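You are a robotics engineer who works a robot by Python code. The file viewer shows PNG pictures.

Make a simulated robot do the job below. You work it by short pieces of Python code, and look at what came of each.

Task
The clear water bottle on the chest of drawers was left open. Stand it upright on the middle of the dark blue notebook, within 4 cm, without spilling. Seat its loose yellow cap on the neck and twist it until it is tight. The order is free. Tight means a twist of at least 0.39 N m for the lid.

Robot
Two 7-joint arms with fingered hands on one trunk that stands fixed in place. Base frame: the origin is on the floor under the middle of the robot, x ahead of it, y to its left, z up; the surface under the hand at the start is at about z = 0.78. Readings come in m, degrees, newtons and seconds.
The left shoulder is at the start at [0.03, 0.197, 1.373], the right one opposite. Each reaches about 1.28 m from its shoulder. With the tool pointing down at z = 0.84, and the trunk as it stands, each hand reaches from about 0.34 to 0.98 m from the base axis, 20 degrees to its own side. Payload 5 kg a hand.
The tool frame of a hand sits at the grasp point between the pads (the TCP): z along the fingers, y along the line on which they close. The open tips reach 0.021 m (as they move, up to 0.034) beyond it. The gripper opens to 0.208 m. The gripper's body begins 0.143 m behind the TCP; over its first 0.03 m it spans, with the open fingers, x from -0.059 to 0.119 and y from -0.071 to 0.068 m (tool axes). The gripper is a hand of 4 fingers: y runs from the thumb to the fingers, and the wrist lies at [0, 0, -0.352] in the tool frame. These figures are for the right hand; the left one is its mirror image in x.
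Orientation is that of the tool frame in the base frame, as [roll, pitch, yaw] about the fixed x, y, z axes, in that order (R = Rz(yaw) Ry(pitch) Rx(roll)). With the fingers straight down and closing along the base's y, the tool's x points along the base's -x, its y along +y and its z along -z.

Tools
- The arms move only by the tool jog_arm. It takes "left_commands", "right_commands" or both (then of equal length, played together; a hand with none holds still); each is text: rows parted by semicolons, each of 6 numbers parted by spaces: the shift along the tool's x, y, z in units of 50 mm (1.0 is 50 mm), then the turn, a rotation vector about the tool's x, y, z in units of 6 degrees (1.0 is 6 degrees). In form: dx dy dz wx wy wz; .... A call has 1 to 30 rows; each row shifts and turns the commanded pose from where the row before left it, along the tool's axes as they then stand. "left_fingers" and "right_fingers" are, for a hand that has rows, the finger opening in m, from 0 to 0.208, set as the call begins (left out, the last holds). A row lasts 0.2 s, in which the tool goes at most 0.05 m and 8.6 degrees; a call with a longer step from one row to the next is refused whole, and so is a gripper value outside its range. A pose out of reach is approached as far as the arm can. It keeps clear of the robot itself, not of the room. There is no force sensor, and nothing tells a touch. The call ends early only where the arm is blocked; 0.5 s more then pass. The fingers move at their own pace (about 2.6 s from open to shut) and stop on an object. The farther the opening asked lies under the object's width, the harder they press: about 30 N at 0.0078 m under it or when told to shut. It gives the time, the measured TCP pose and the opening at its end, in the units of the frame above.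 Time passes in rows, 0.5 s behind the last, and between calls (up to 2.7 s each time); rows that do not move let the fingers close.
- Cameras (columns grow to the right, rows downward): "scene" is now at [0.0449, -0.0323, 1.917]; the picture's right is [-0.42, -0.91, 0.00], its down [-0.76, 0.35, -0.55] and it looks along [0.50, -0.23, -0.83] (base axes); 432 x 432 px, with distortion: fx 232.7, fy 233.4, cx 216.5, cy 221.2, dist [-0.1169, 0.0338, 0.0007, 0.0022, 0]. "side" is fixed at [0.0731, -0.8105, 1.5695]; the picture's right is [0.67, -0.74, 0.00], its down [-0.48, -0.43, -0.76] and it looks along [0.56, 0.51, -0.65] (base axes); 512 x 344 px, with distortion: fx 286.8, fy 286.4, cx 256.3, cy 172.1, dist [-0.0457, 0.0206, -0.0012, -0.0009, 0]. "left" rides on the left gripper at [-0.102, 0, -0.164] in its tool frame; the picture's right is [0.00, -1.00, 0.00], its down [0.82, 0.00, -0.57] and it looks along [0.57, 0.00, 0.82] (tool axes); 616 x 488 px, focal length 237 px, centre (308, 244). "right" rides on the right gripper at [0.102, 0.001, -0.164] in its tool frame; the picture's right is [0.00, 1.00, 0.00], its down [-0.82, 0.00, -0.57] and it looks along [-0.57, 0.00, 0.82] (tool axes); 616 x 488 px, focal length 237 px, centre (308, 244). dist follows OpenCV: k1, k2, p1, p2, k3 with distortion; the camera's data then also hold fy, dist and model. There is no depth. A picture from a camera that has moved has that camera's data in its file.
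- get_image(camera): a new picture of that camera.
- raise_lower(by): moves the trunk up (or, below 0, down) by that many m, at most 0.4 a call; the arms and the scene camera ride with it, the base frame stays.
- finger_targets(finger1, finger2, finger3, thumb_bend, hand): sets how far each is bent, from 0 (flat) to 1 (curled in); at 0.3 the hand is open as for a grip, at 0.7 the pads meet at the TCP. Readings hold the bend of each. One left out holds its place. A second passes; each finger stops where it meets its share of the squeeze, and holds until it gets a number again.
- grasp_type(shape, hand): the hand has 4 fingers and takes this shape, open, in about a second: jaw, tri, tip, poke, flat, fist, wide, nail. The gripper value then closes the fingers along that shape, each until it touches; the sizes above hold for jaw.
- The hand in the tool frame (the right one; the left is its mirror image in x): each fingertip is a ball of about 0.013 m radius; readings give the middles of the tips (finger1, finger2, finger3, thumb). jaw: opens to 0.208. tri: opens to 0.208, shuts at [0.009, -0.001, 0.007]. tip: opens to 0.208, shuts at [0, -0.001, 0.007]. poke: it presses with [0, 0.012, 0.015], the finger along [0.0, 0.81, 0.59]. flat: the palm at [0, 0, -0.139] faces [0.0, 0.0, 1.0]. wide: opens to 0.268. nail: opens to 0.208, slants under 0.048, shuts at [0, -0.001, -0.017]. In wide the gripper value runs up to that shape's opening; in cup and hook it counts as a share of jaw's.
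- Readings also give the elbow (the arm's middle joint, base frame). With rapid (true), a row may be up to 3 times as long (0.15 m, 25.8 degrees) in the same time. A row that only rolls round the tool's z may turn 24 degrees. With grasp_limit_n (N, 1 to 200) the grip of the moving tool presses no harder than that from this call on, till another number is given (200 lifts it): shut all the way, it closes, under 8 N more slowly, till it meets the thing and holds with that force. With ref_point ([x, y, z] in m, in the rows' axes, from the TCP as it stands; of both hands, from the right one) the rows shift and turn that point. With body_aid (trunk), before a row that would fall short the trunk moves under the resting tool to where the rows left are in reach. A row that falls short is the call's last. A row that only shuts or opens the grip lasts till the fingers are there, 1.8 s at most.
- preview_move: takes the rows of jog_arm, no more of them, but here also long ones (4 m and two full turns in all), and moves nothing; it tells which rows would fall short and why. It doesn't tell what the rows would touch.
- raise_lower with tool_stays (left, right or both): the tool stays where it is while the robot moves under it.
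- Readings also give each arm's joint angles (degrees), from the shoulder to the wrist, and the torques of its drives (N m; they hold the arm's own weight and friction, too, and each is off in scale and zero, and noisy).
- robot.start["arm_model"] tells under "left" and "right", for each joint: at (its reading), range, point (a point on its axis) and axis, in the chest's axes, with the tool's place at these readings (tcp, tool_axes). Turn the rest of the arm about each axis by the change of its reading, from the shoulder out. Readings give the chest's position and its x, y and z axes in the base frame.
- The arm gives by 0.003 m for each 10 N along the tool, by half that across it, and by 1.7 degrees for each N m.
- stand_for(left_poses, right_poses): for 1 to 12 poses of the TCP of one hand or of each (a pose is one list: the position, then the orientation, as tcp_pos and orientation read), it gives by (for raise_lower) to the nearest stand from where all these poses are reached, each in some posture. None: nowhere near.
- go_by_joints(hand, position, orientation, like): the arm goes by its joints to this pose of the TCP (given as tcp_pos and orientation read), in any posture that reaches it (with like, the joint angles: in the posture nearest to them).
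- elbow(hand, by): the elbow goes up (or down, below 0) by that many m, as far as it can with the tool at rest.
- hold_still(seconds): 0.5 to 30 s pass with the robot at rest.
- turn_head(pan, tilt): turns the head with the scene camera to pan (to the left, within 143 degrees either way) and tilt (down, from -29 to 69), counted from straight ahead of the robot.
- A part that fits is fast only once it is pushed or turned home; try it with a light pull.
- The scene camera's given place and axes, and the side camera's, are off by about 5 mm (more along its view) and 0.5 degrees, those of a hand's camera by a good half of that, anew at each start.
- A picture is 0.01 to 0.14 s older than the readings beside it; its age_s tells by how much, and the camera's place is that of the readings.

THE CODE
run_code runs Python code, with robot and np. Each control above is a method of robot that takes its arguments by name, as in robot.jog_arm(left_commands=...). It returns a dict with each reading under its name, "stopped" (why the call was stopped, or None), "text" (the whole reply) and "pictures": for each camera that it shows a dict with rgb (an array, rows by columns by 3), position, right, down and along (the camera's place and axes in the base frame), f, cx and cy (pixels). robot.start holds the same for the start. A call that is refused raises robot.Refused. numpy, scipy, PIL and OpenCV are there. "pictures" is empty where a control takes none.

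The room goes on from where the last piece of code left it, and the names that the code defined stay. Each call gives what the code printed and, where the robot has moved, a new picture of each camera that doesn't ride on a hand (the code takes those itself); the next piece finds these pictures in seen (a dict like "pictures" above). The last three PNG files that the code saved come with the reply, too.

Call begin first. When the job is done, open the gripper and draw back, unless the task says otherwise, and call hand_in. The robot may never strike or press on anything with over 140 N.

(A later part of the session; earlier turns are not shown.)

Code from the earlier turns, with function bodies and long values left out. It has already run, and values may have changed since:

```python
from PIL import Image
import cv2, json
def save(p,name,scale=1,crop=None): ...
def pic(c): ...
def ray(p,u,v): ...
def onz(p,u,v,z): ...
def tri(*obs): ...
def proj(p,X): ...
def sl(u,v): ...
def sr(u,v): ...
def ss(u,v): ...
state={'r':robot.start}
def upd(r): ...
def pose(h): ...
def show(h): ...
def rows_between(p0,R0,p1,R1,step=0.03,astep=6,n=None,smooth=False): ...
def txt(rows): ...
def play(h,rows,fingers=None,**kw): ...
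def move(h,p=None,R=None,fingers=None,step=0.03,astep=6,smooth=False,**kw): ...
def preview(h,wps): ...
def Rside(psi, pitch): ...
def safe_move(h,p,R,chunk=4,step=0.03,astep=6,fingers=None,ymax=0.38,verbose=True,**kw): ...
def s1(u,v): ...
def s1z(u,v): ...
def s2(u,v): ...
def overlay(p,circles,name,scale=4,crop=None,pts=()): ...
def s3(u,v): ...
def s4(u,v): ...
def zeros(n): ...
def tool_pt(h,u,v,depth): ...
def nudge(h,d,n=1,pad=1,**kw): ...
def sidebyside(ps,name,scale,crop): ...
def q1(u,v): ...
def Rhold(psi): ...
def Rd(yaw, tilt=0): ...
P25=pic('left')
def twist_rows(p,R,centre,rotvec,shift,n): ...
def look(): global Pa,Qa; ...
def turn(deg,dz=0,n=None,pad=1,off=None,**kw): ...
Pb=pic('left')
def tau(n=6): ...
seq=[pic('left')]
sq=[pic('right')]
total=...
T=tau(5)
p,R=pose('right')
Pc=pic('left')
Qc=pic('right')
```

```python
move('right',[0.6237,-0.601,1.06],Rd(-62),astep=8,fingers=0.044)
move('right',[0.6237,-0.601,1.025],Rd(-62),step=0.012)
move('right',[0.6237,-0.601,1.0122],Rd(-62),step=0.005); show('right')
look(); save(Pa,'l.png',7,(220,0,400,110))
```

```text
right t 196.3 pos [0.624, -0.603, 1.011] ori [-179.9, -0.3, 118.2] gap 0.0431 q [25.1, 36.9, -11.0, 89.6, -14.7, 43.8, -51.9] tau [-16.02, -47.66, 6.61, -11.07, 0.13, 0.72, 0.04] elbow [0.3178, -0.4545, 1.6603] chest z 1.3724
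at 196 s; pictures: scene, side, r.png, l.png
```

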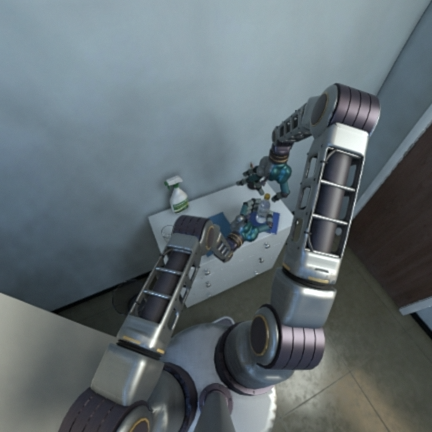

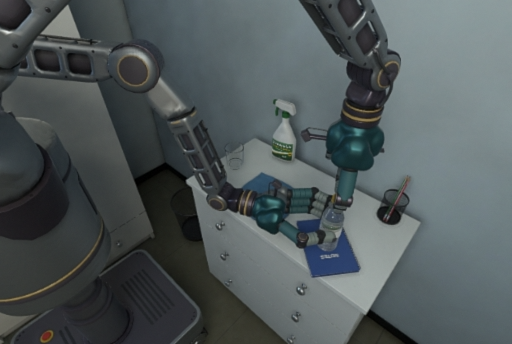

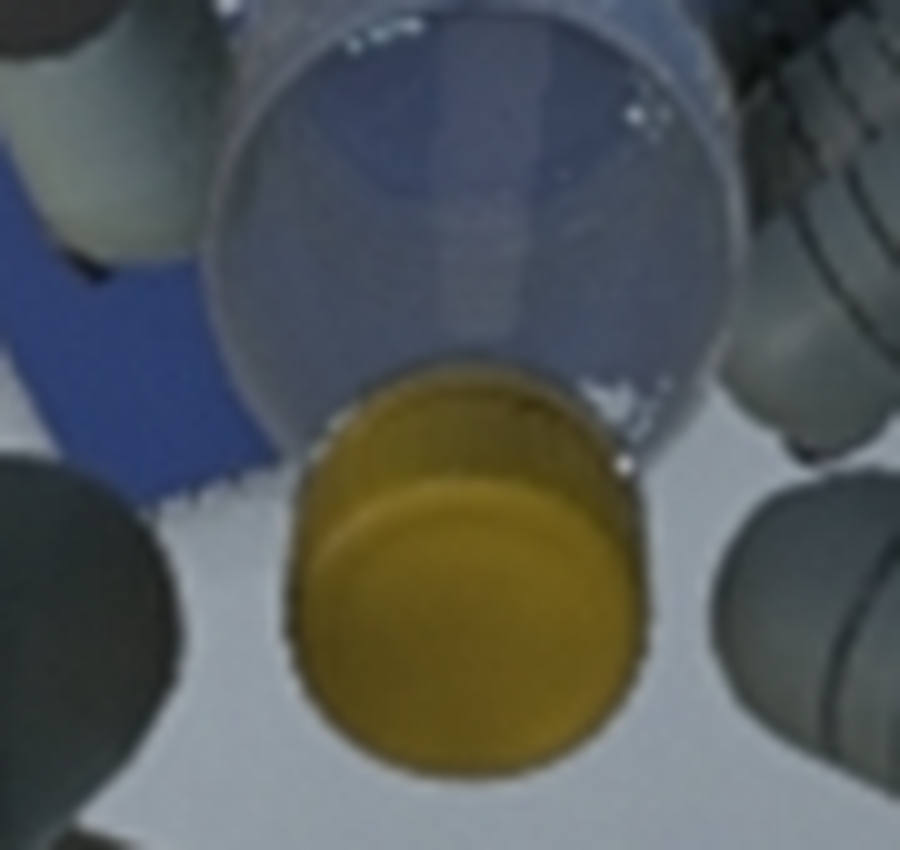

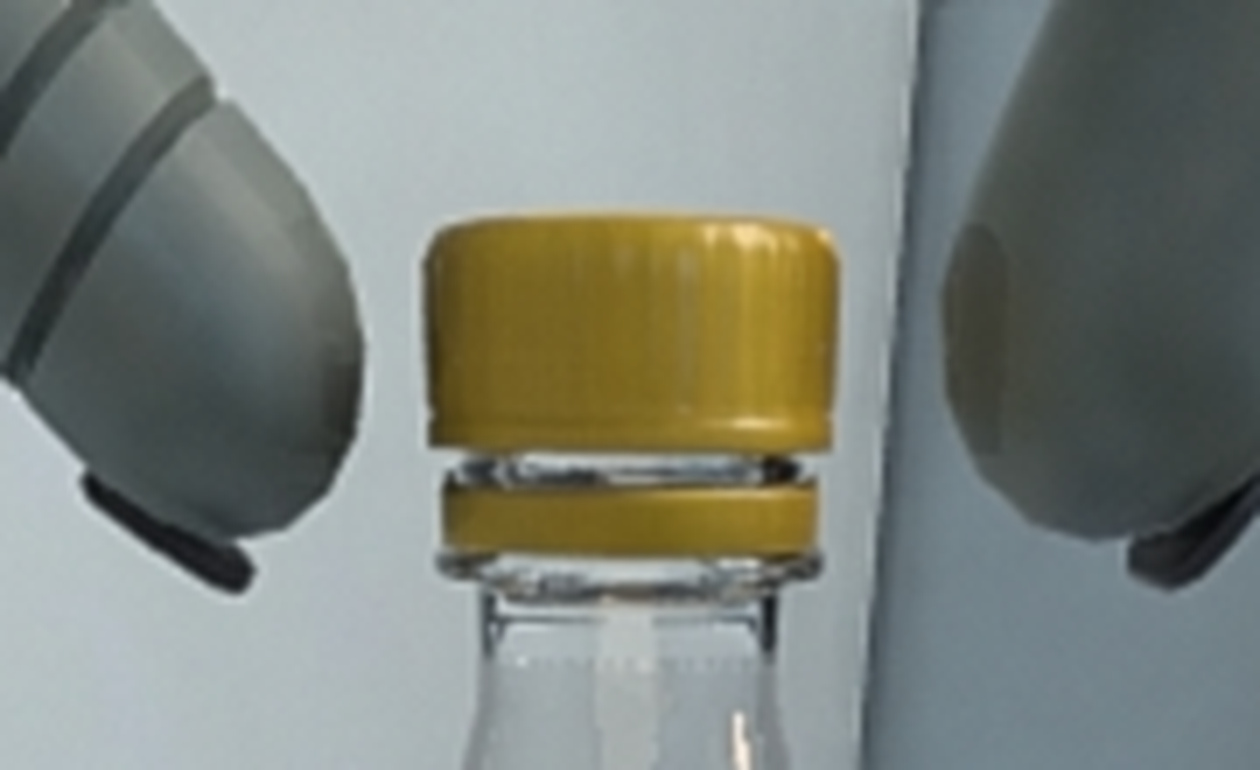

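```python
p,R=pose('right')
r=nudge('right',R.apply([0.0023,0.0013,0])+[0,0,0.0012],n=2)
r=upd(robot.jog_arm(right_commands=zeros(8),right_fingers=0.0)); show('right')
T0=tau(5)
seq=[pic('left')]; sq=[pic('right')]
tot2=0
for i in range(6):
    r=turn(1.5,0,n=1); tot2+=1.5
    T=tau(5); tw=T[6]+0.137; print(tot2,'twist %.3f'%tw)
    seq.append(pic('left')); sq.append(pic('right'))
    if tw>0.55: break
sidebyside([seq[0],seq[-1]],'l.png',9,(270,15,350,95)); sidebyside([seq[0],seq[-1]],'l2.png',4,(250,200,370,330)); sidebyside([sq[0],sq[-1]],'r.png',6,(270,190,350,260))
```

```text
right t 200.0 pos [0.6239, -0.5994, 1.013] ori [-179.8, -0.3, 118.3] gap 0.0273 q [24.7, 36.7, -11.1, 89.9, -14.7, 43.7, -51.6] tau [-17.66, -49.9, 5.91, -13.62, 0.36, 0.55, -0.05] elbow [0.315, -0.4535, 1.6611] chest z 1.3723
R tau [-17.726 -50.44    5.724 -13.04    0.376   0.356  -0.138] t7 [-0.16 -0.17 -0.1  -0.14 -0.12] | L [-14.41  -72.63    4.546 -12.874  -0.758  -6.766  -0.176]
pos [0.624, -0.5997, 1.0131] ori [179.9, 0.0, 117.0] q7 -50.4 tau [-18.73, -50.81, 6.41, -13.81, 0.57, 0.07, -0.03] gap 0.0273 | L tau [-1.07, -6.58, -0.13]
R tau [-18.336 -50.45    6.032 -13.882   0.656   0.012   0.034] t7 [ 0.06  0.    0.04  0.08 -0.01] | L [-14.942 -71.128   4.99  -12.238  -0.952  -6.67   -0.21 ]
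1.5 twist 0.171
pos [0.6241, -0.5994, 1.0132] ori [-179.9, -0.2, 115.4] q7 -49.1 tau [-18.61, -50.4, 5.5, -14.1, 0.93, 0.03, 0.08] gap 0.0273 | L tau [-1.12, -6.42, -0.12]
R tau [-18.076 -50.772   6.302 -14.268   0.738   0.008   0.028] t7 [ 0.03  0.04 -0.02  0.06  0.03] | L [-15.04  -71.18    4.66  -11.968  -0.952  -6.586  -0.22 ]
3.0 twist 0.165
pos [0.6244, -0.5993, 1.0133] ori [-179.9, -0.4, 114.2] q7 -48.2 tau [-18.77, -49.95, 6.62, -13.74, 0.72, -0.09, 0.11] gap 0.0273 | L tau [-1.0, -6.51, -0.16]
R tau [-18.27  -50.816   6.224 -14.126   0.808  -0.028   0.094] t7 [0.14 0.07 0.09 0.07 0.1 ] | L [-15.052 -71.35    4.754 -11.92   -0.884  -6.598  -0.312]
4.5 twist 0.231
pos [0.6239, -0.5992, 1.0132] ori [-179.8, -0.3, 112.7] q7 -46.8 tau [-17.05, -50.37, 5.41, -13.91, 0.55, 0.29, 0.12] gap 0.0273 | L tau [-0.67, -6.44, -0.2]
R tau [-17.01  -50.856   4.912 -13.686   0.506   0.324   0.208] t7 [0.13 0.24 0.23 0.26 0.18] | L [-13.622 -72.476   4.252 -12.486  -0.392  -6.508  -0.224]
6.0 twist 0.345
pos [0.624, -0.5997, 1.0132] ori [-179.8, -0.4, 111.4] q7 -45.8 tau [-16.65, -51.22, 4.5, -13.66, 0.42, 0.28, 0.22] gap 0.0273 | L tau [-0.38, -6.65, -0.25]
R tau [-16.926 -51.114   4.344 -14.226   0.42    0.236   0.236] t7 [0.18 0.29 0.22 0.25 0.24] | L [-13.198 -72.278   4.218 -12.086  -0.34   -6.674  -0.26 ]
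7.5 twist 0.373
pos [0.6239, -0.5994, 1.0132] ori [-179.9, 0.1, 109.7] q7 -44.0 tau [-16.61, -51.53, 5.36, -13.41, 0.47, 0.16, 0.12] gap 0.0273 | L tau [-0.31, -6.73, -0.14]
R tau [-16.808 -50.698   4.378 -13.964   0.396   0.318   0.22 ] t7 [0.23 0.21 0.15 0.25 0.26] | L [-13.45  -72.436   4.192 -12.376  -0.272  -6.624  -0.196]
9.0 twist 0.357
at 222 s; pictures: scene, side, l.png, l2.png, r.png
```

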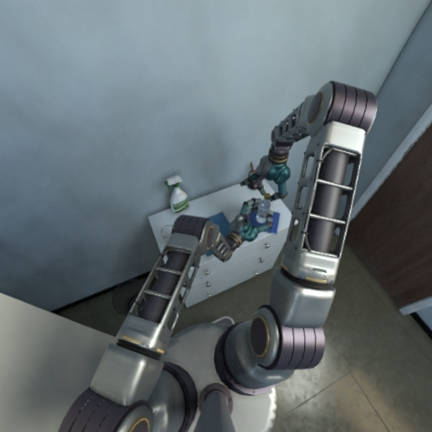

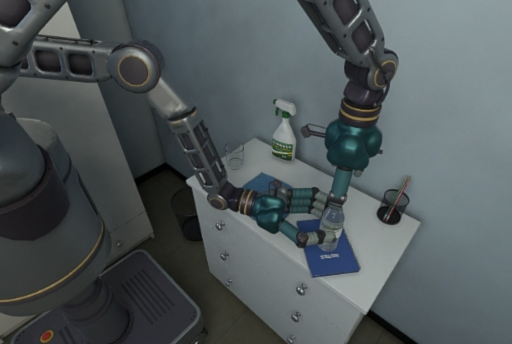

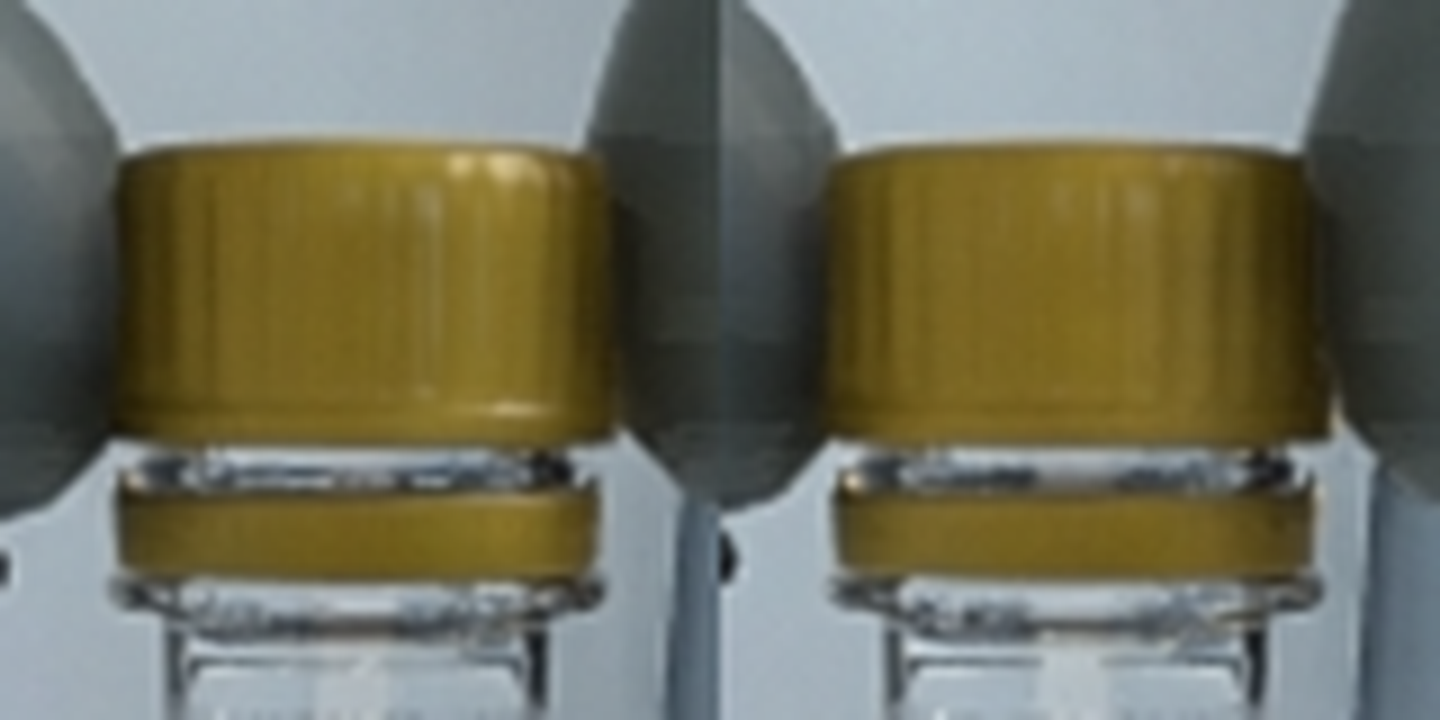

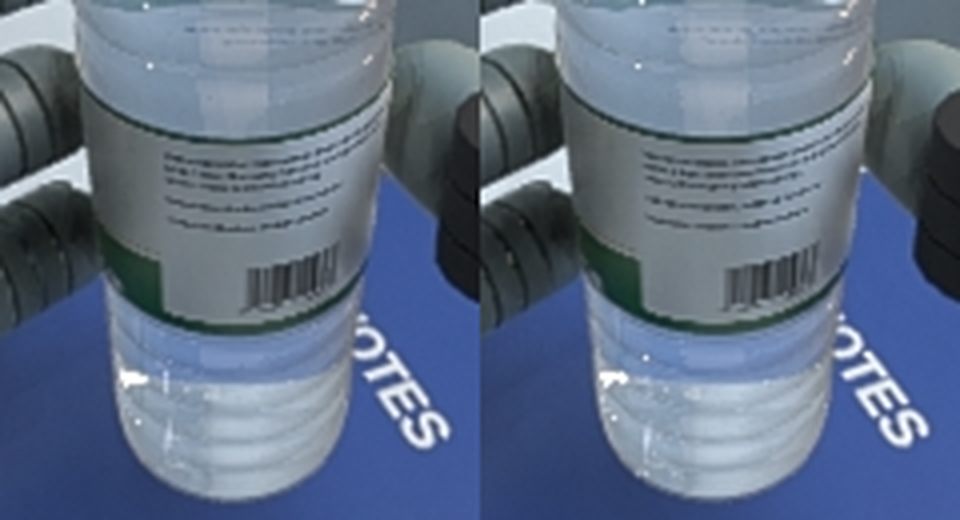

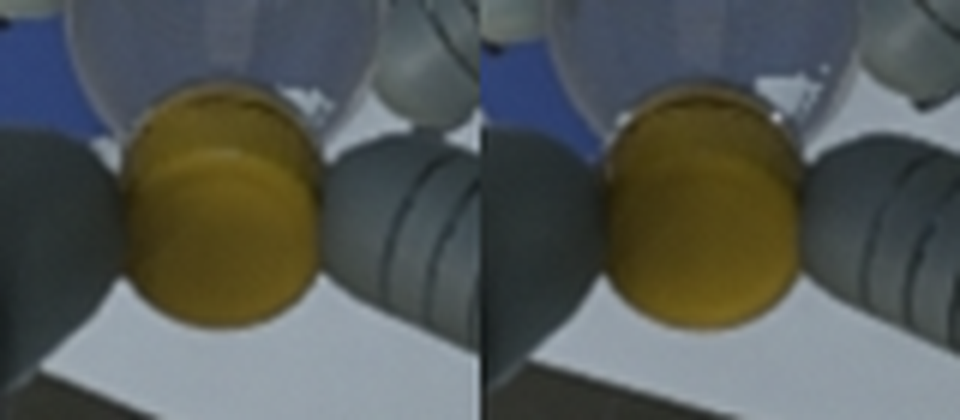

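```python
from scipy.ndimage import gaussian_filter1d
def ribs(p,v0=42,v1=57):
    im=np.asarray(p['rgb']).astype(float)
    return im[v0:v1,278:342,:2].mean((0,2))
def ribplot(ps,name):
    rows=[]
    for p in ps:
        s=ribs(p); s=np.log(s+5); s=s-gaussian_filter1d(s,2.5)
        rows.append(np.clip(128+s*2200,0,255))
    im=np.array(rows).astype(np.uint8)
    im=cv2.resize(im,(im.shape[1]*18,im.shape[0]),interpolation=cv2.INTER_CUBIC)
    im=np.repeat(im,70,0)
    Image.fromarray(im).save(name)
seqA=list(seq)
ribplot([Pc,Pa]+seqA,'a.png')
sidebyside(seqA[:4],'b.png',6,(278,28,342,80)); sidebyside(seqA[3:],'c.png',6,(278,28,342,80))
```

```text
at 222 s; pictures: a.png, b.png, c.png
```

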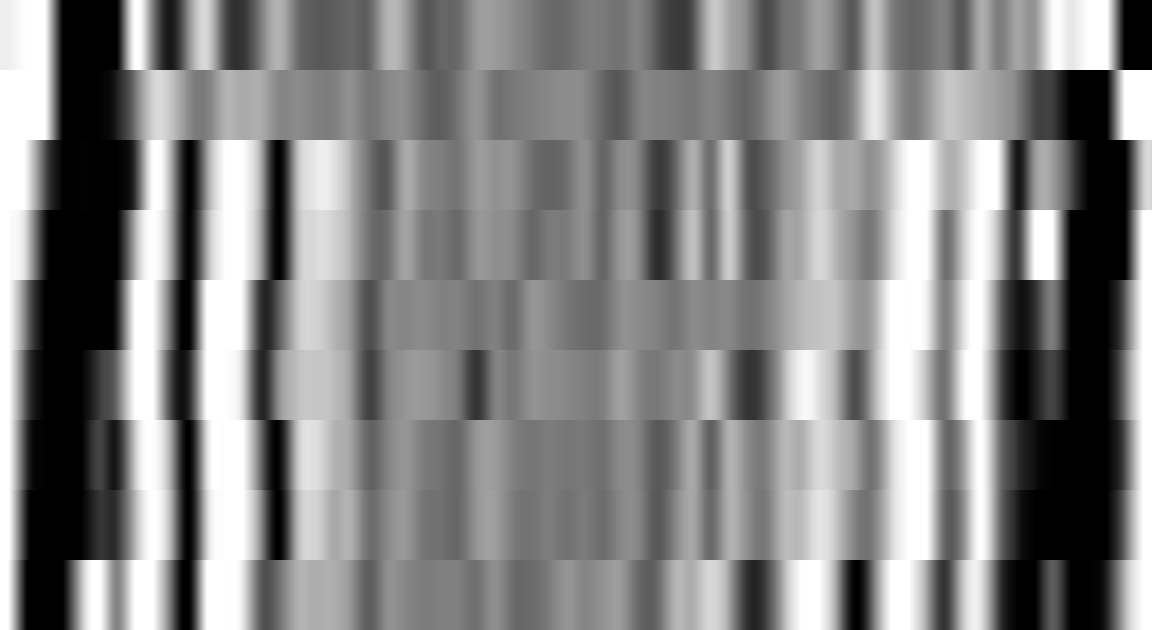

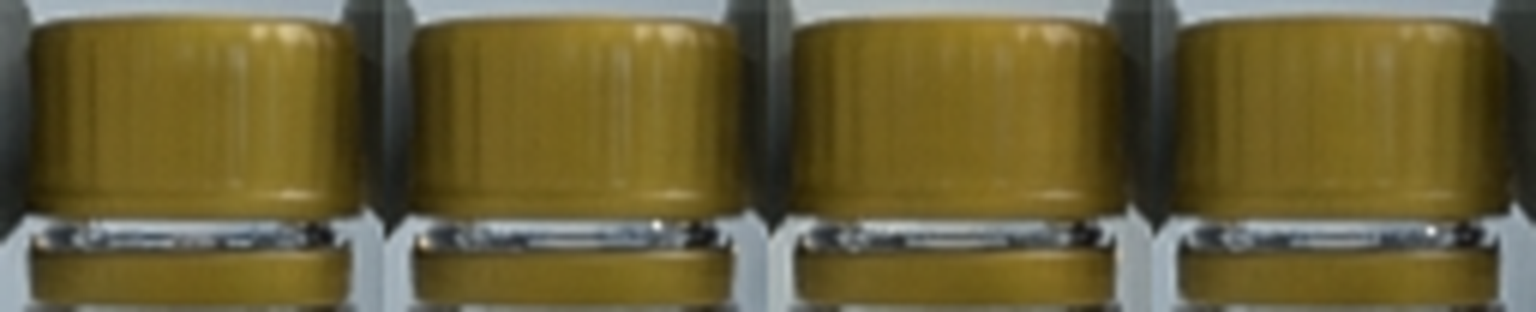

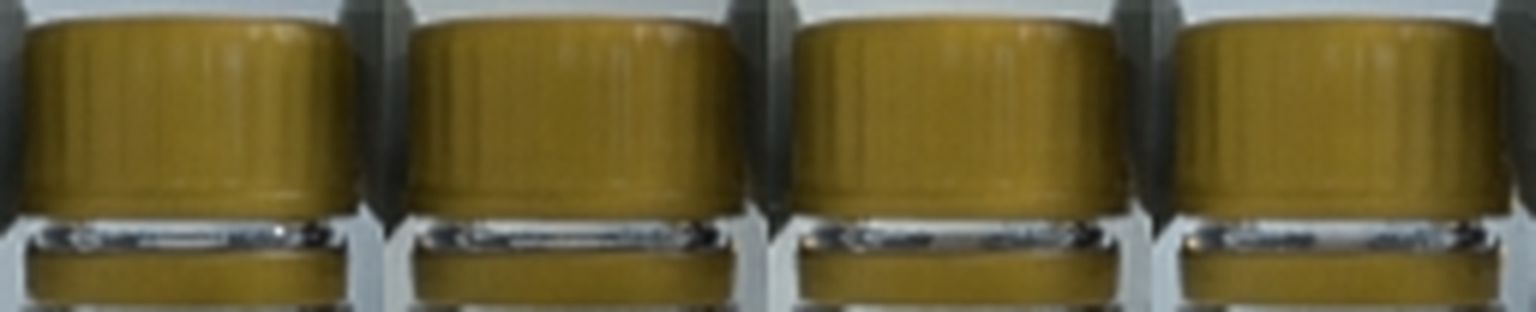

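```python
seqB=[seqA[-1]]
for i in range(8):
    r=turn(2.5,-0.0001,n=1); tot2+=2.5
    T=tau(5); tw=T[6]+0.137; print(tot2,'twist %.3f'%tw,state['r']['right_fingertips'][1],state['r']['right_fingertips'][3])
    seqB.append(pic('left'))
    if tw>0.58: break
ribplot(seqB,'a.png'); sidebyside([seqB[0],seqB[-1]],'l.png',9,(270,15,350,95)); sidebyside([seqB[0],seqB[-1]],'l2.png',4,(250,200,370,330))
```

```text
pos [0.6238, -0.5999, 1.012] ori [-179.9, -0.1, 107.4] q7 -42.2 tau [-15.93, -51.8, 3.53, -14.87, 0.37, 0.26, 0.32] gap 0.0273 | L tau [-0.16, -6.3, -0.13]
R tau [-16.642 -51.608   3.342 -14.762   0.184   0.24    0.238] t7 [0.17 0.25 0.26 0.28 0.23] | L [-12.568 -71.946   3.816 -11.704  -0.234  -6.444  -0.152]
11.5 twist 0.375 [0.0005, 0.0246, 0.0081] [0.0002, -0.0284, 0.0052]
pos [0.6241, -0.6001, 1.0118] ori [-180.0, -0.4, 105.0] q7 -40.5 tau [-16.61, -51.14, 3.2, -15.1, 0.28, 0.35, 0.25] gap 0.0273 | L tau [-0.3, -6.48, -0.05]
R tau [-16.308 -51.508   3.224 -14.632   0.17    0.178   0.256] t7 [0.31 0.22 0.18 0.26 0.31] | L [-13.182 -72.026   3.732 -12.534  -0.202  -6.506  -0.152]
14.0 twist 0.393 [0.0005, 0.0246, 0.0081] [0.0002, -0.0284, 0.0052]
pos [0.6242, -0.5999, 1.0119] ori [-179.9, -0.3, 102.5] q7 -38.3 tau [-16.58, -49.83, 3.38, -14.34, 0.3, 0.32, 0.26] gap 0.0272 | L tau [-0.21, -6.31, -0.08]
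R tau [-16.21  -50.816   3.098 -14.08    0.252   0.278   0.306] t7 [0.28 0.35 0.25 0.27 0.38] | L [-12.908 -72.452   3.634 -12.514  -0.09   -6.616  -0.126]
16.5 twist 0.443 [0.0001, 0.0242, 0.0077] [0.0002, -0.0284, 0.0052]
pos [0.6241, -0.6004, 1.012] ori [180.0, 0.1, 99.9] q7 -35.8 tau [-15.08, -50.36, 2.95, -15.1, 0.26, 0.21, 0.28] gap 0.0272 | L tau [-0.38, -6.68, -0.1]
R tau [-16.198 -50.642   3.19  -14.418   0.292   0.184   0.332] t7 [0.37 0.45 0.23 0.26 0.35] | L [-13.308 -72.514   4.17  -12.296  -0.184  -6.706  -0.074]
19.0 twist 0.469 [0.0001, 0.0242, 0.0077] [0.0002, -0.0284, 0.0052]
pos [0.6243, -0.5996, 1.012] ori [-179.9, 0.0, 97.7] q7 -34.0 tau [-16.17, -50.81, 3.6, -14.17, 0.28, 0.25, 0.39] gap 0.027 | L tau [-0.03, -6.77, -0.19]
R tau [-16.132 -50.094   2.846 -13.92    0.338   0.34    0.378] t7 [0.37 0.38 0.32 0.4  0.42] | L [-13.176 -72.87    4.04  -13.118  -0.008  -6.714  -0.118]
21.5 twist 0.515 [0.0001, 0.0242, 0.0077] [0.0002, -0.0284, 0.0052]
pos [0.6252, -0.5991, 1.0133] ori [180.0, -0.3, 95.0] q7 -31.9 tau [-16.22, -50.51, 1.91, -13.51, -0.03, 0.46, 0.35] gap 0.027 | L tau [0.02, -6.64, 0.08]
R tau [-15.154 -49.818   1.806 -13.668  -0.13    0.488   0.206] t7 [0.2  0.24 0.21 0.13 0.25] | L [-11.788 -73.228   3.398 -12.19    0.264  -6.456  -0.07 ]
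24.0 twist 0.343 [0.0001, 0.0242, 0.0077] [0.0002, -0.0284, 0.0052]
pos [0.6233, -0.5998, 1.0144] ori [-179.7, -0.2, 92.5] q7 -29.9 tau [-15.57, -49.78, 2.04, -14.44, -0.06, 0.44, 0.33] gap 0.0265 | L tau [0.22, -6.03, 0.19]
R tau [-15.124 -50.134   1.234 -14.044  -0.162   0.34    0.284] t7 [0.27 0.37 0.28 0.25 0.25] | L [-11.254 -72.634   3.278 -12.11    0.258  -6.416  -0.006]
26.5 twist 0.421 [0.0001, 0.0242, 0.0077] [0.0002, -0.0284, 0.0052]
pos [0.6238, -0.5998, 1.0144] ori [-179.8, -0.1, 90.0] q7 -27.6 tau [-14.93, -48.08, 1.38, -13.09, -0.08, 0.03, 0.28] gap 0.0269 | L tau [0.04, -6.52, 0.04]
R tau [-14.63  -48.938   1.114 -13.688  -0.056   0.212   0.37 ] t7 [0.31 0.37 0.4  0.37 0.4 ] | L [-12.144 -72.476   3.332 -12.094   0.17   -6.484   0.024]
29.0 twist 0.507 [0.0001, 0.0242, 0.0077] [0.0002, -0.0284, 0.0052]
at 247 s; pictures: scene, side, a.png, l.png, l2.png
```

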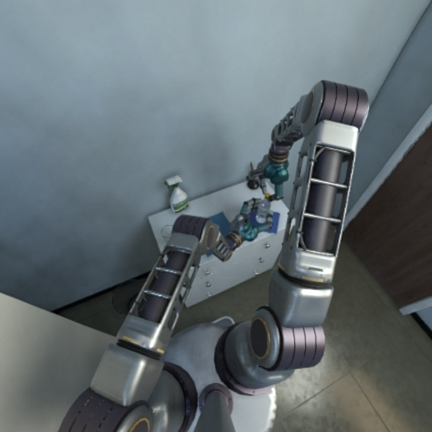

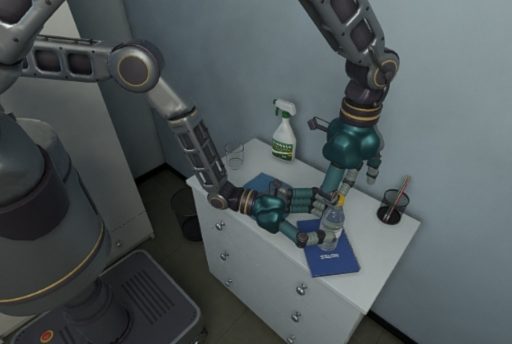

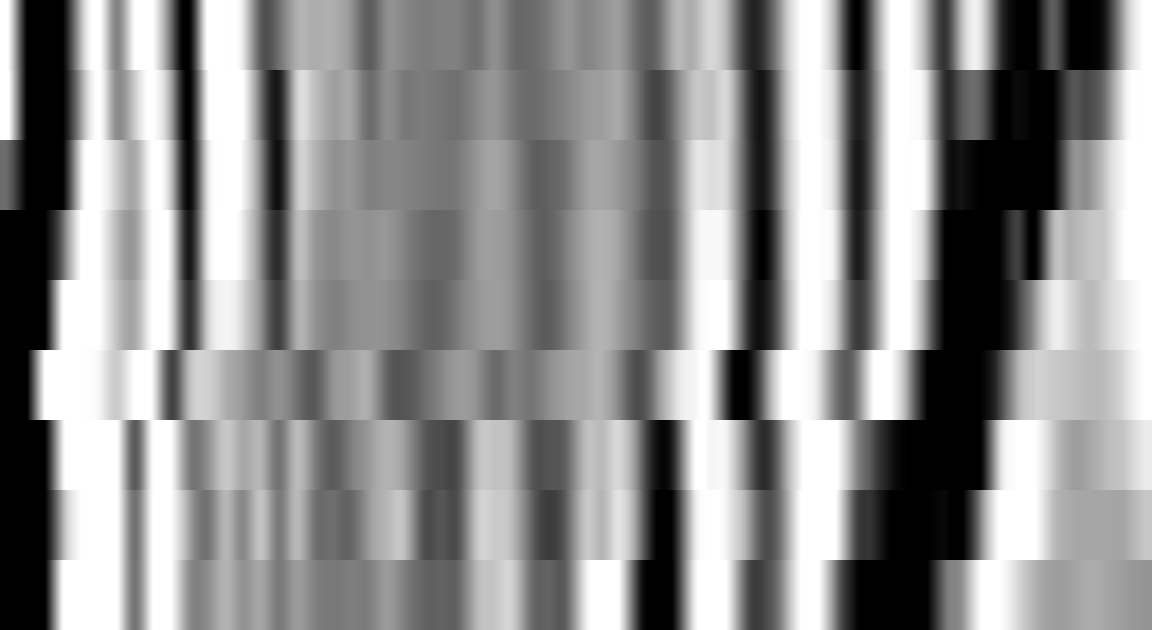

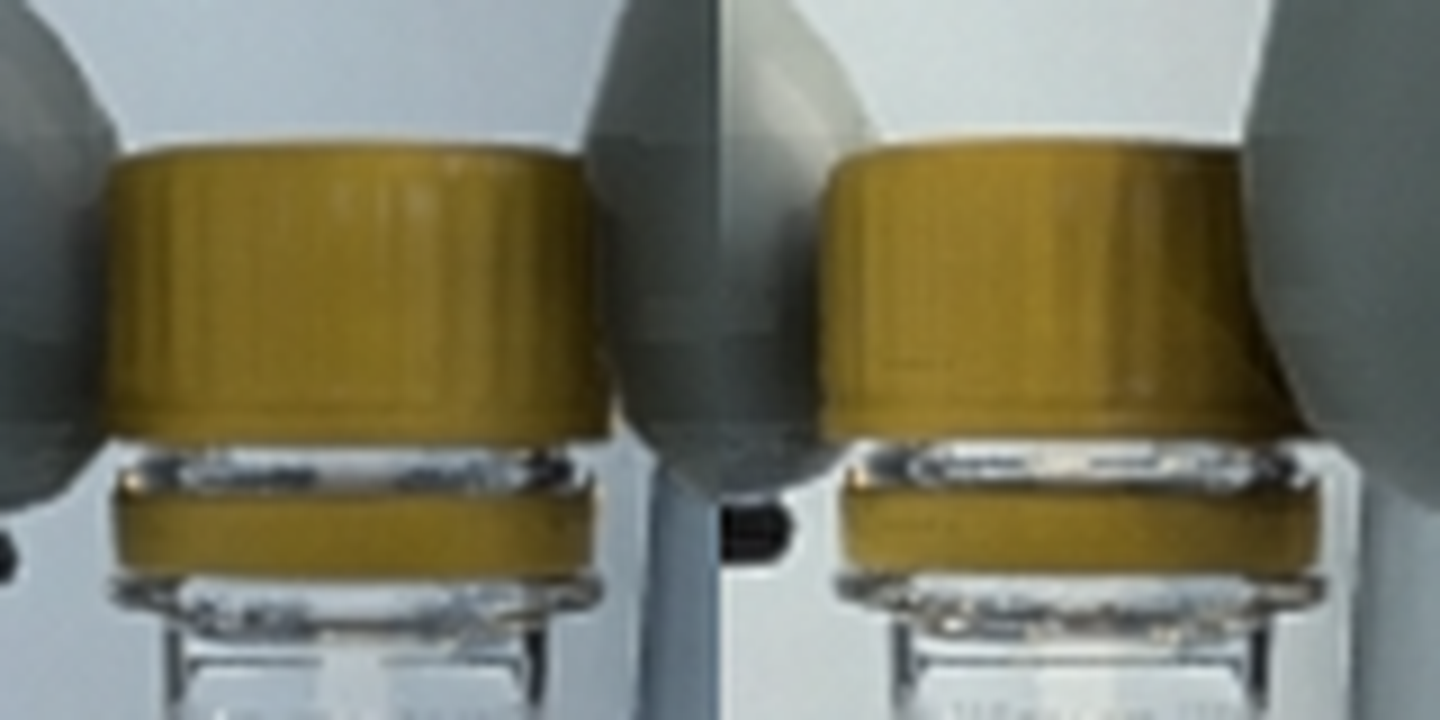

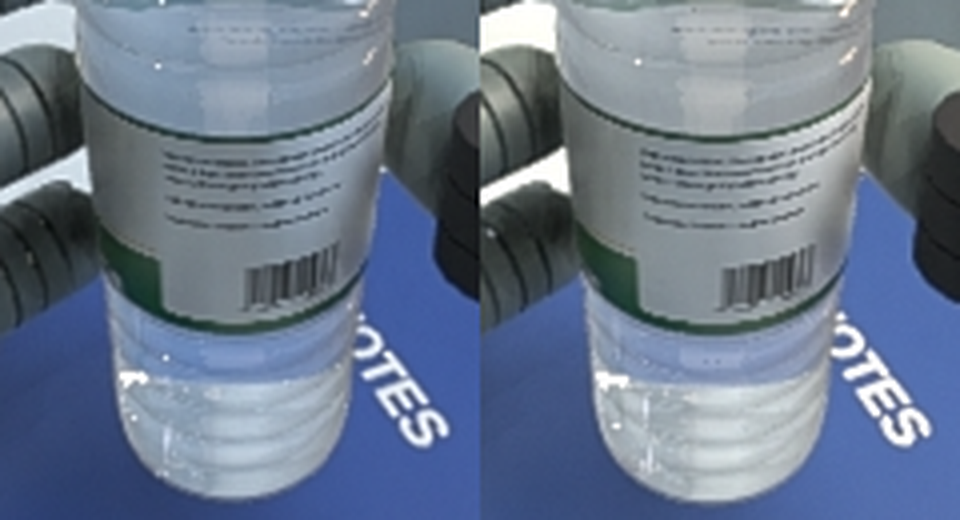

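```python
r=nudge('right',[0,0,-0.001])
seqC=[pic('left')]
for i in range(8):
    r=turn(2.5,-0.0001,n=1); tot2+=2.5
    T=tau(4); tw=T[6]+0.137; print(tot2,'twist %.3f'%tw,state['r']['right_fingertips'][1],state['r']['right_fingertips'][3])
    seqC.append(pic('left'))
    if tw>0.64: break
ribplot(seqB[4:]+seqC,'a.png'); sidebyside([seqC[0],seqC[-1]],'l.png',9,(270,15,350,95)); sidebyside([seqC[0],seqC[-1]],'l2.png',4,(250,200,370,330))
```

```text
pos [0.6242, -0.599, 1.0128] ori [-179.9, -0.2, 87.8] q7 -25.8 tau [-14.33, -49.16, 1.05, -14.43, 0.07, -0.21, 0.48] gap 0.0269 | L tau [0.11, -6.38, -0.02]
R tau [-14.855  -48.8925   0.81   -14.135   -0.0125  -0.1025   0.485 ] t7 [0.51 0.49 0.47 0.47] | L [-12.64   -72.1325   3.5975 -11.975    0.0475  -6.56     0.    ]
31.5 twist 0.622 [0.0001, 0.0242, 0.0077] [0.0002, -0.0284, 0.0052]
pos [0.6254, -0.599, 1.0131] ori [-179.7, -0.4, 85.1] q7 -23.6 tau [-14.1, -47.85, 0.24, -13.91, -0.11, -0.08, 0.43] gap 0.027 | L tau [0.24, -6.44, 0.07]
R tau [-13.9475 -48.13     0.275  -13.4075  -0.1925  -0.1025   0.3725] t7 [0.36 0.41 0.29 0.43] | L [-11.66   -71.745    3.2875 -11.785    0.2475  -6.6325  -0.01  ]
34.0 twist 0.510 [0.0, 0.0239, 0.0066] [0.0002, -0.0284, 0.0052]
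pos [0.6253, -0.5992, 1.0133] ori [-179.9, -0.1, 82.1] q7 -20.9 tau [-12.65, -49.39, -0.63, -14.13, -0.73, 0.03, 0.14] gap 0.0269 | L tau [0.53, -6.19, -0.01]
R tau [-13.5225 -49.2025  -0.885  -14.22    -0.8625  -0.0025   0.1075] t7 [0.12 0.17 0.08 0.06] | L [-10.41   -72.125    2.855  -11.58     0.505   -6.4925   0.06  ]
36.5 twist 0.245 [-0.0001, 0.0231, 0.0066] [0.0, -0.0268, 0.0049]
pos [0.6259, -0.5987, 1.013] ori [-179.9, -0.2, 79.3] q7 -18.9 tau [-13.77, -47.34, -1.97, -13.89, -0.62, -0.08, 0.16] gap 0.0268 | L tau [0.37, -6.65, 0.03]
R tau [-13.415  -47.57    -1.31   -13.285   -0.895   -0.205    0.2675] t7 [0.39 0.35 0.21 0.12] | L [-10.78   -72.375    2.6425 -11.5125   0.45    -6.545   -0.025 ]
39.0 twist 0.404 [-0.0002, 0.0225, 0.0074] [0.0, -0.0274, 0.004]
pos [0.6252, -0.5986, 1.0136] ori [179.9, -0.1, 77.1] q7 -16.8 tau [-12.75, -47.88, -1.51, -13.68, -0.75, -0.44, 0.04] gap 0.0272 | L tau [0.49, -6.47, -0.05]
R tau [-12.7525 -47.335   -1.4    -14.0175  -0.94    -0.285    0.15  ] t7 [0.15 0.15 0.09 0.21] | L [-10.4925 -72.36     2.6725 -11.2275   0.385   -6.565    0.015 ]
41.5 twist 0.287 [-0.0002, 0.0225, 0.0074] [0.0003, -0.026, 0.0042]
pos [0.6252, -0.5984, 1.0136] ori [180.0, -0.3, 74.9] q7 -15.1 tau [-12.67, -47.97, -0.95, -13.14, -1.1, -0.25, 0.11] gap 0.0267 | L tau [0.56, -6.86, 0.09]
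R tau [-12.74   -46.9625  -1.81   -13.69    -0.9725  -0.125    0.085 ] t7 [0.07 0.07 0.02 0.18] | L [-10.4825 -71.56     2.51   -11.5725   0.4725  -6.475    0.0675]
44.0 twist 0.222 [-0.0002, 0.0225, 0.0074] [0.0003, -0.026, 0.0042]
pos [0.6257, -0.5977, 1.0122] ori [180.0, -0.1, 71.9] q7 -12.4 tau [-12.9, -46.68, -2.93, -13.82, -1.11, 0.06, -0.05] gap 0.0264 | L tau [0.59, -6.46, -0.03]
R tau [-12.6025 -47.45    -2.3675 -13.0525  -1.17     0.055    0.0325] t7 [ 0.07 -0.04  0.07  0.03] | L [-10.34   -71.505    2.4275 -11.3125   0.545   -6.415    0.0875]
46.5 twist 0.170 [0.0001, 0.0228, 0.007] [-0.0001, -0.0251, 0.0038]
pos [0.6258, -0.5982, 1.0122] ori [-180.0, -0.1, 69.3] q7 -10.2 tau [-10.64, -47.46, -3.53, -13.07, -1.39, 0.09, 0.12] gap 0.0258 | L tau [0.77, -6.52, 0.11]
R tau [-11.92   -47.2475  -2.585  -12.8425  -1.345    0.1725   0.0425] t7 [ 0.08  0.01 -0.02  0.1 ] | L [ -9.785  -71.79     1.89   -11.53     0.76    -6.2975   0.1925]
49.0 twist 0.179 [0.0001, 0.0228, 0.007] [-0.0001, -0.0251, 0.0038]
at 269 s; pictures: scene, side, a.png, l.png, l2.png
```

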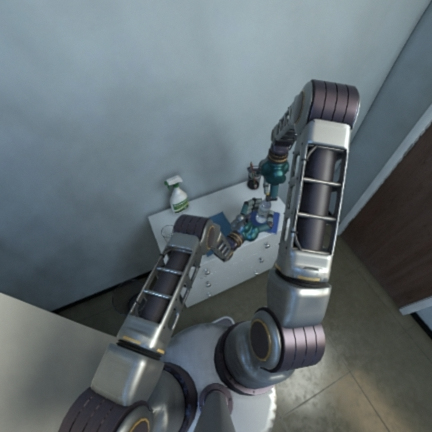

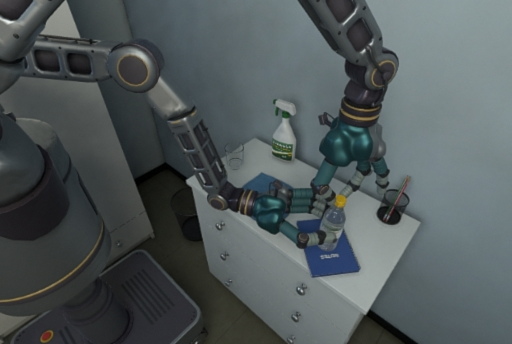

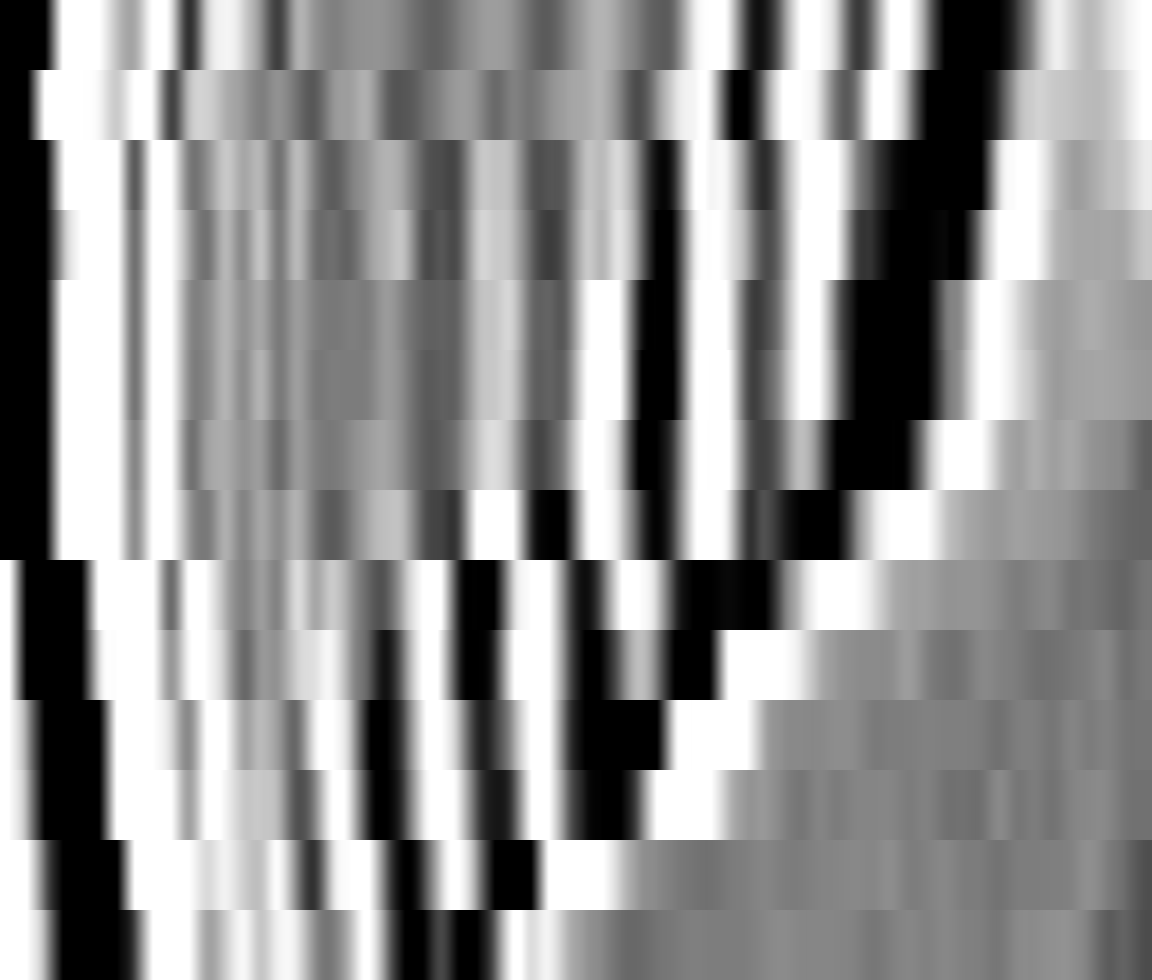

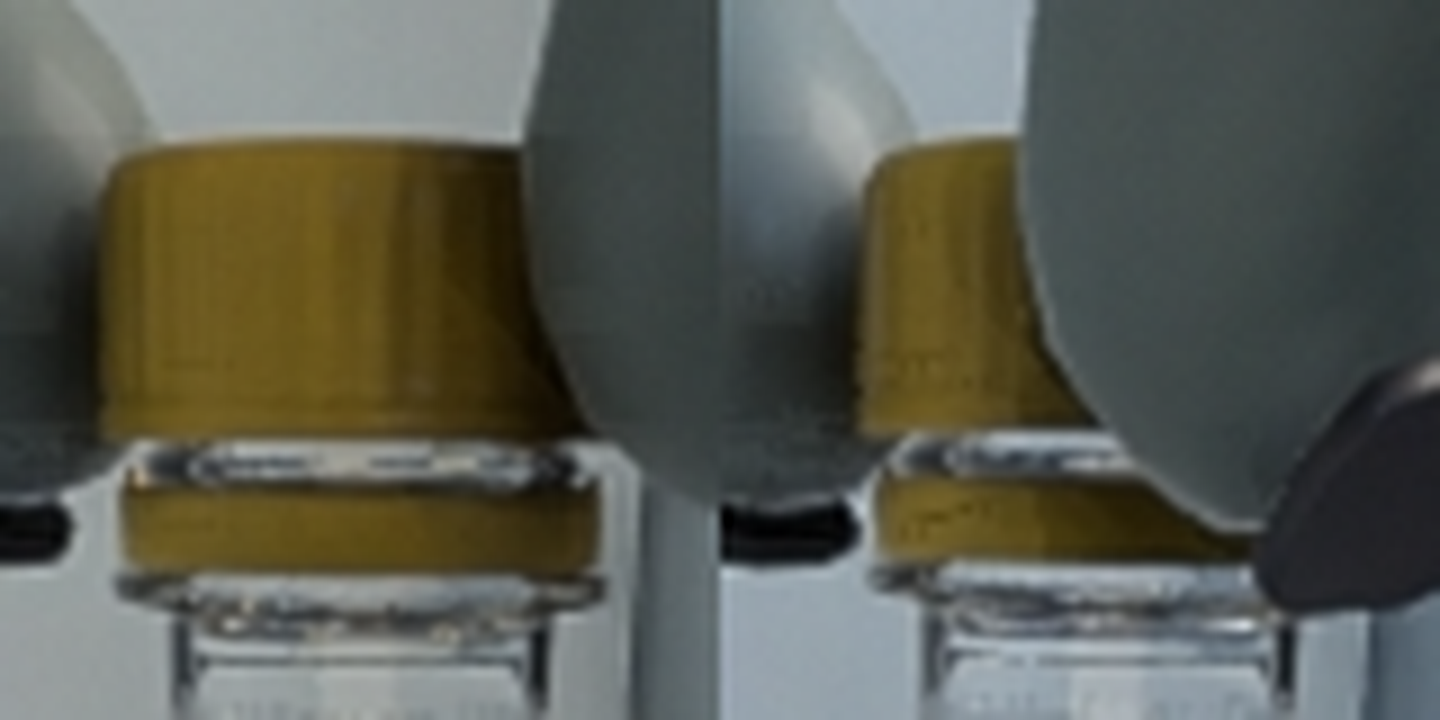

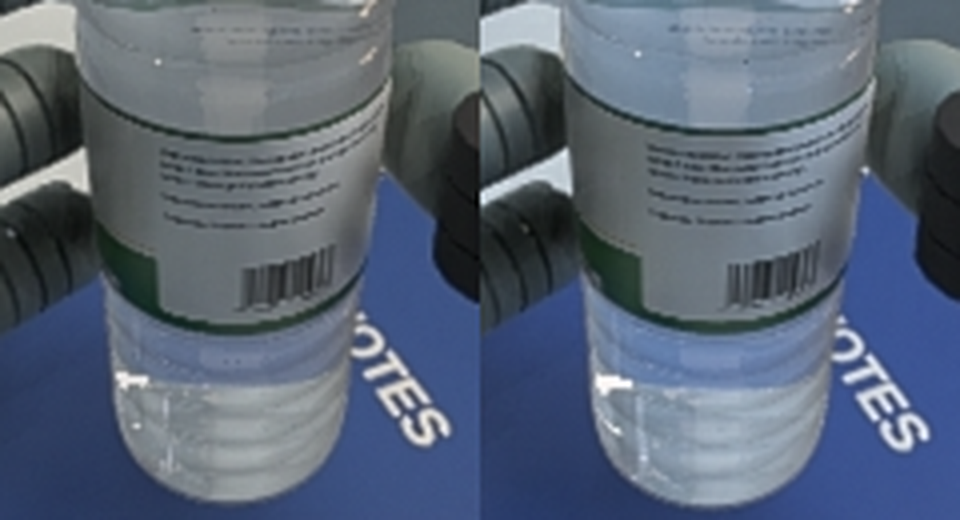

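```python
r=upd(robot.jog_arm(right_commands=zeros(5),right_fingers=0.052)); show('right')
p,R=pose('right')
move('right',p+[0,0,0.08],R,step=0.015); show('right')
T=tau(3)
Pd=pic('left'); Qd=pic('right')
sidebyside([Pc,Pd],'l.png',9,(270,15,350,95)); sidebyside([P25,Pc,Pd],'l2.png',3,(230,10,390,330)); ribplot([Pc,Pd],'a.png')
```

```text
right t 272.4 pos [0.6241, -0.5988, 1.0117] ori [-179.9, 0.1, 69.1] gap 0.0531 q [16.7, 38.2, -22.9, 90.1, -4.2, 42.4, -10.0] tau [-15.66, -45.19, 1.46, -12.39, 0.19, 0.62, -0.22] elbow [0.338, -0.4198, 1.6654] chest z 1.3728
right t 274.1 pos [0.6231, -0.5977, 1.0918] ori [-180.0, 0.1, 69.1] gap 0.0531 q [13.8, 32.1, -23.9, 89.7, -5.8, 49.2, -8.9] tau [-15.16, -42.38, 2.44, -13.41, 0.16, 0.59, -0.14] elbow [0.307, -0.4059, 1.7038] chest z 1.3728
R tau [-15.7433 -43.0567   1.8933 -13.18     0.05     0.5767  -0.1633] t7 [-0.2  -0.15 -0.14] | L [-14.4067 -74.24     4.2433 -13.92    -0.5333  -7.21    -0.18  ]
at 276 s; pictures: scene, side, l.png, l2.png, a.png
```

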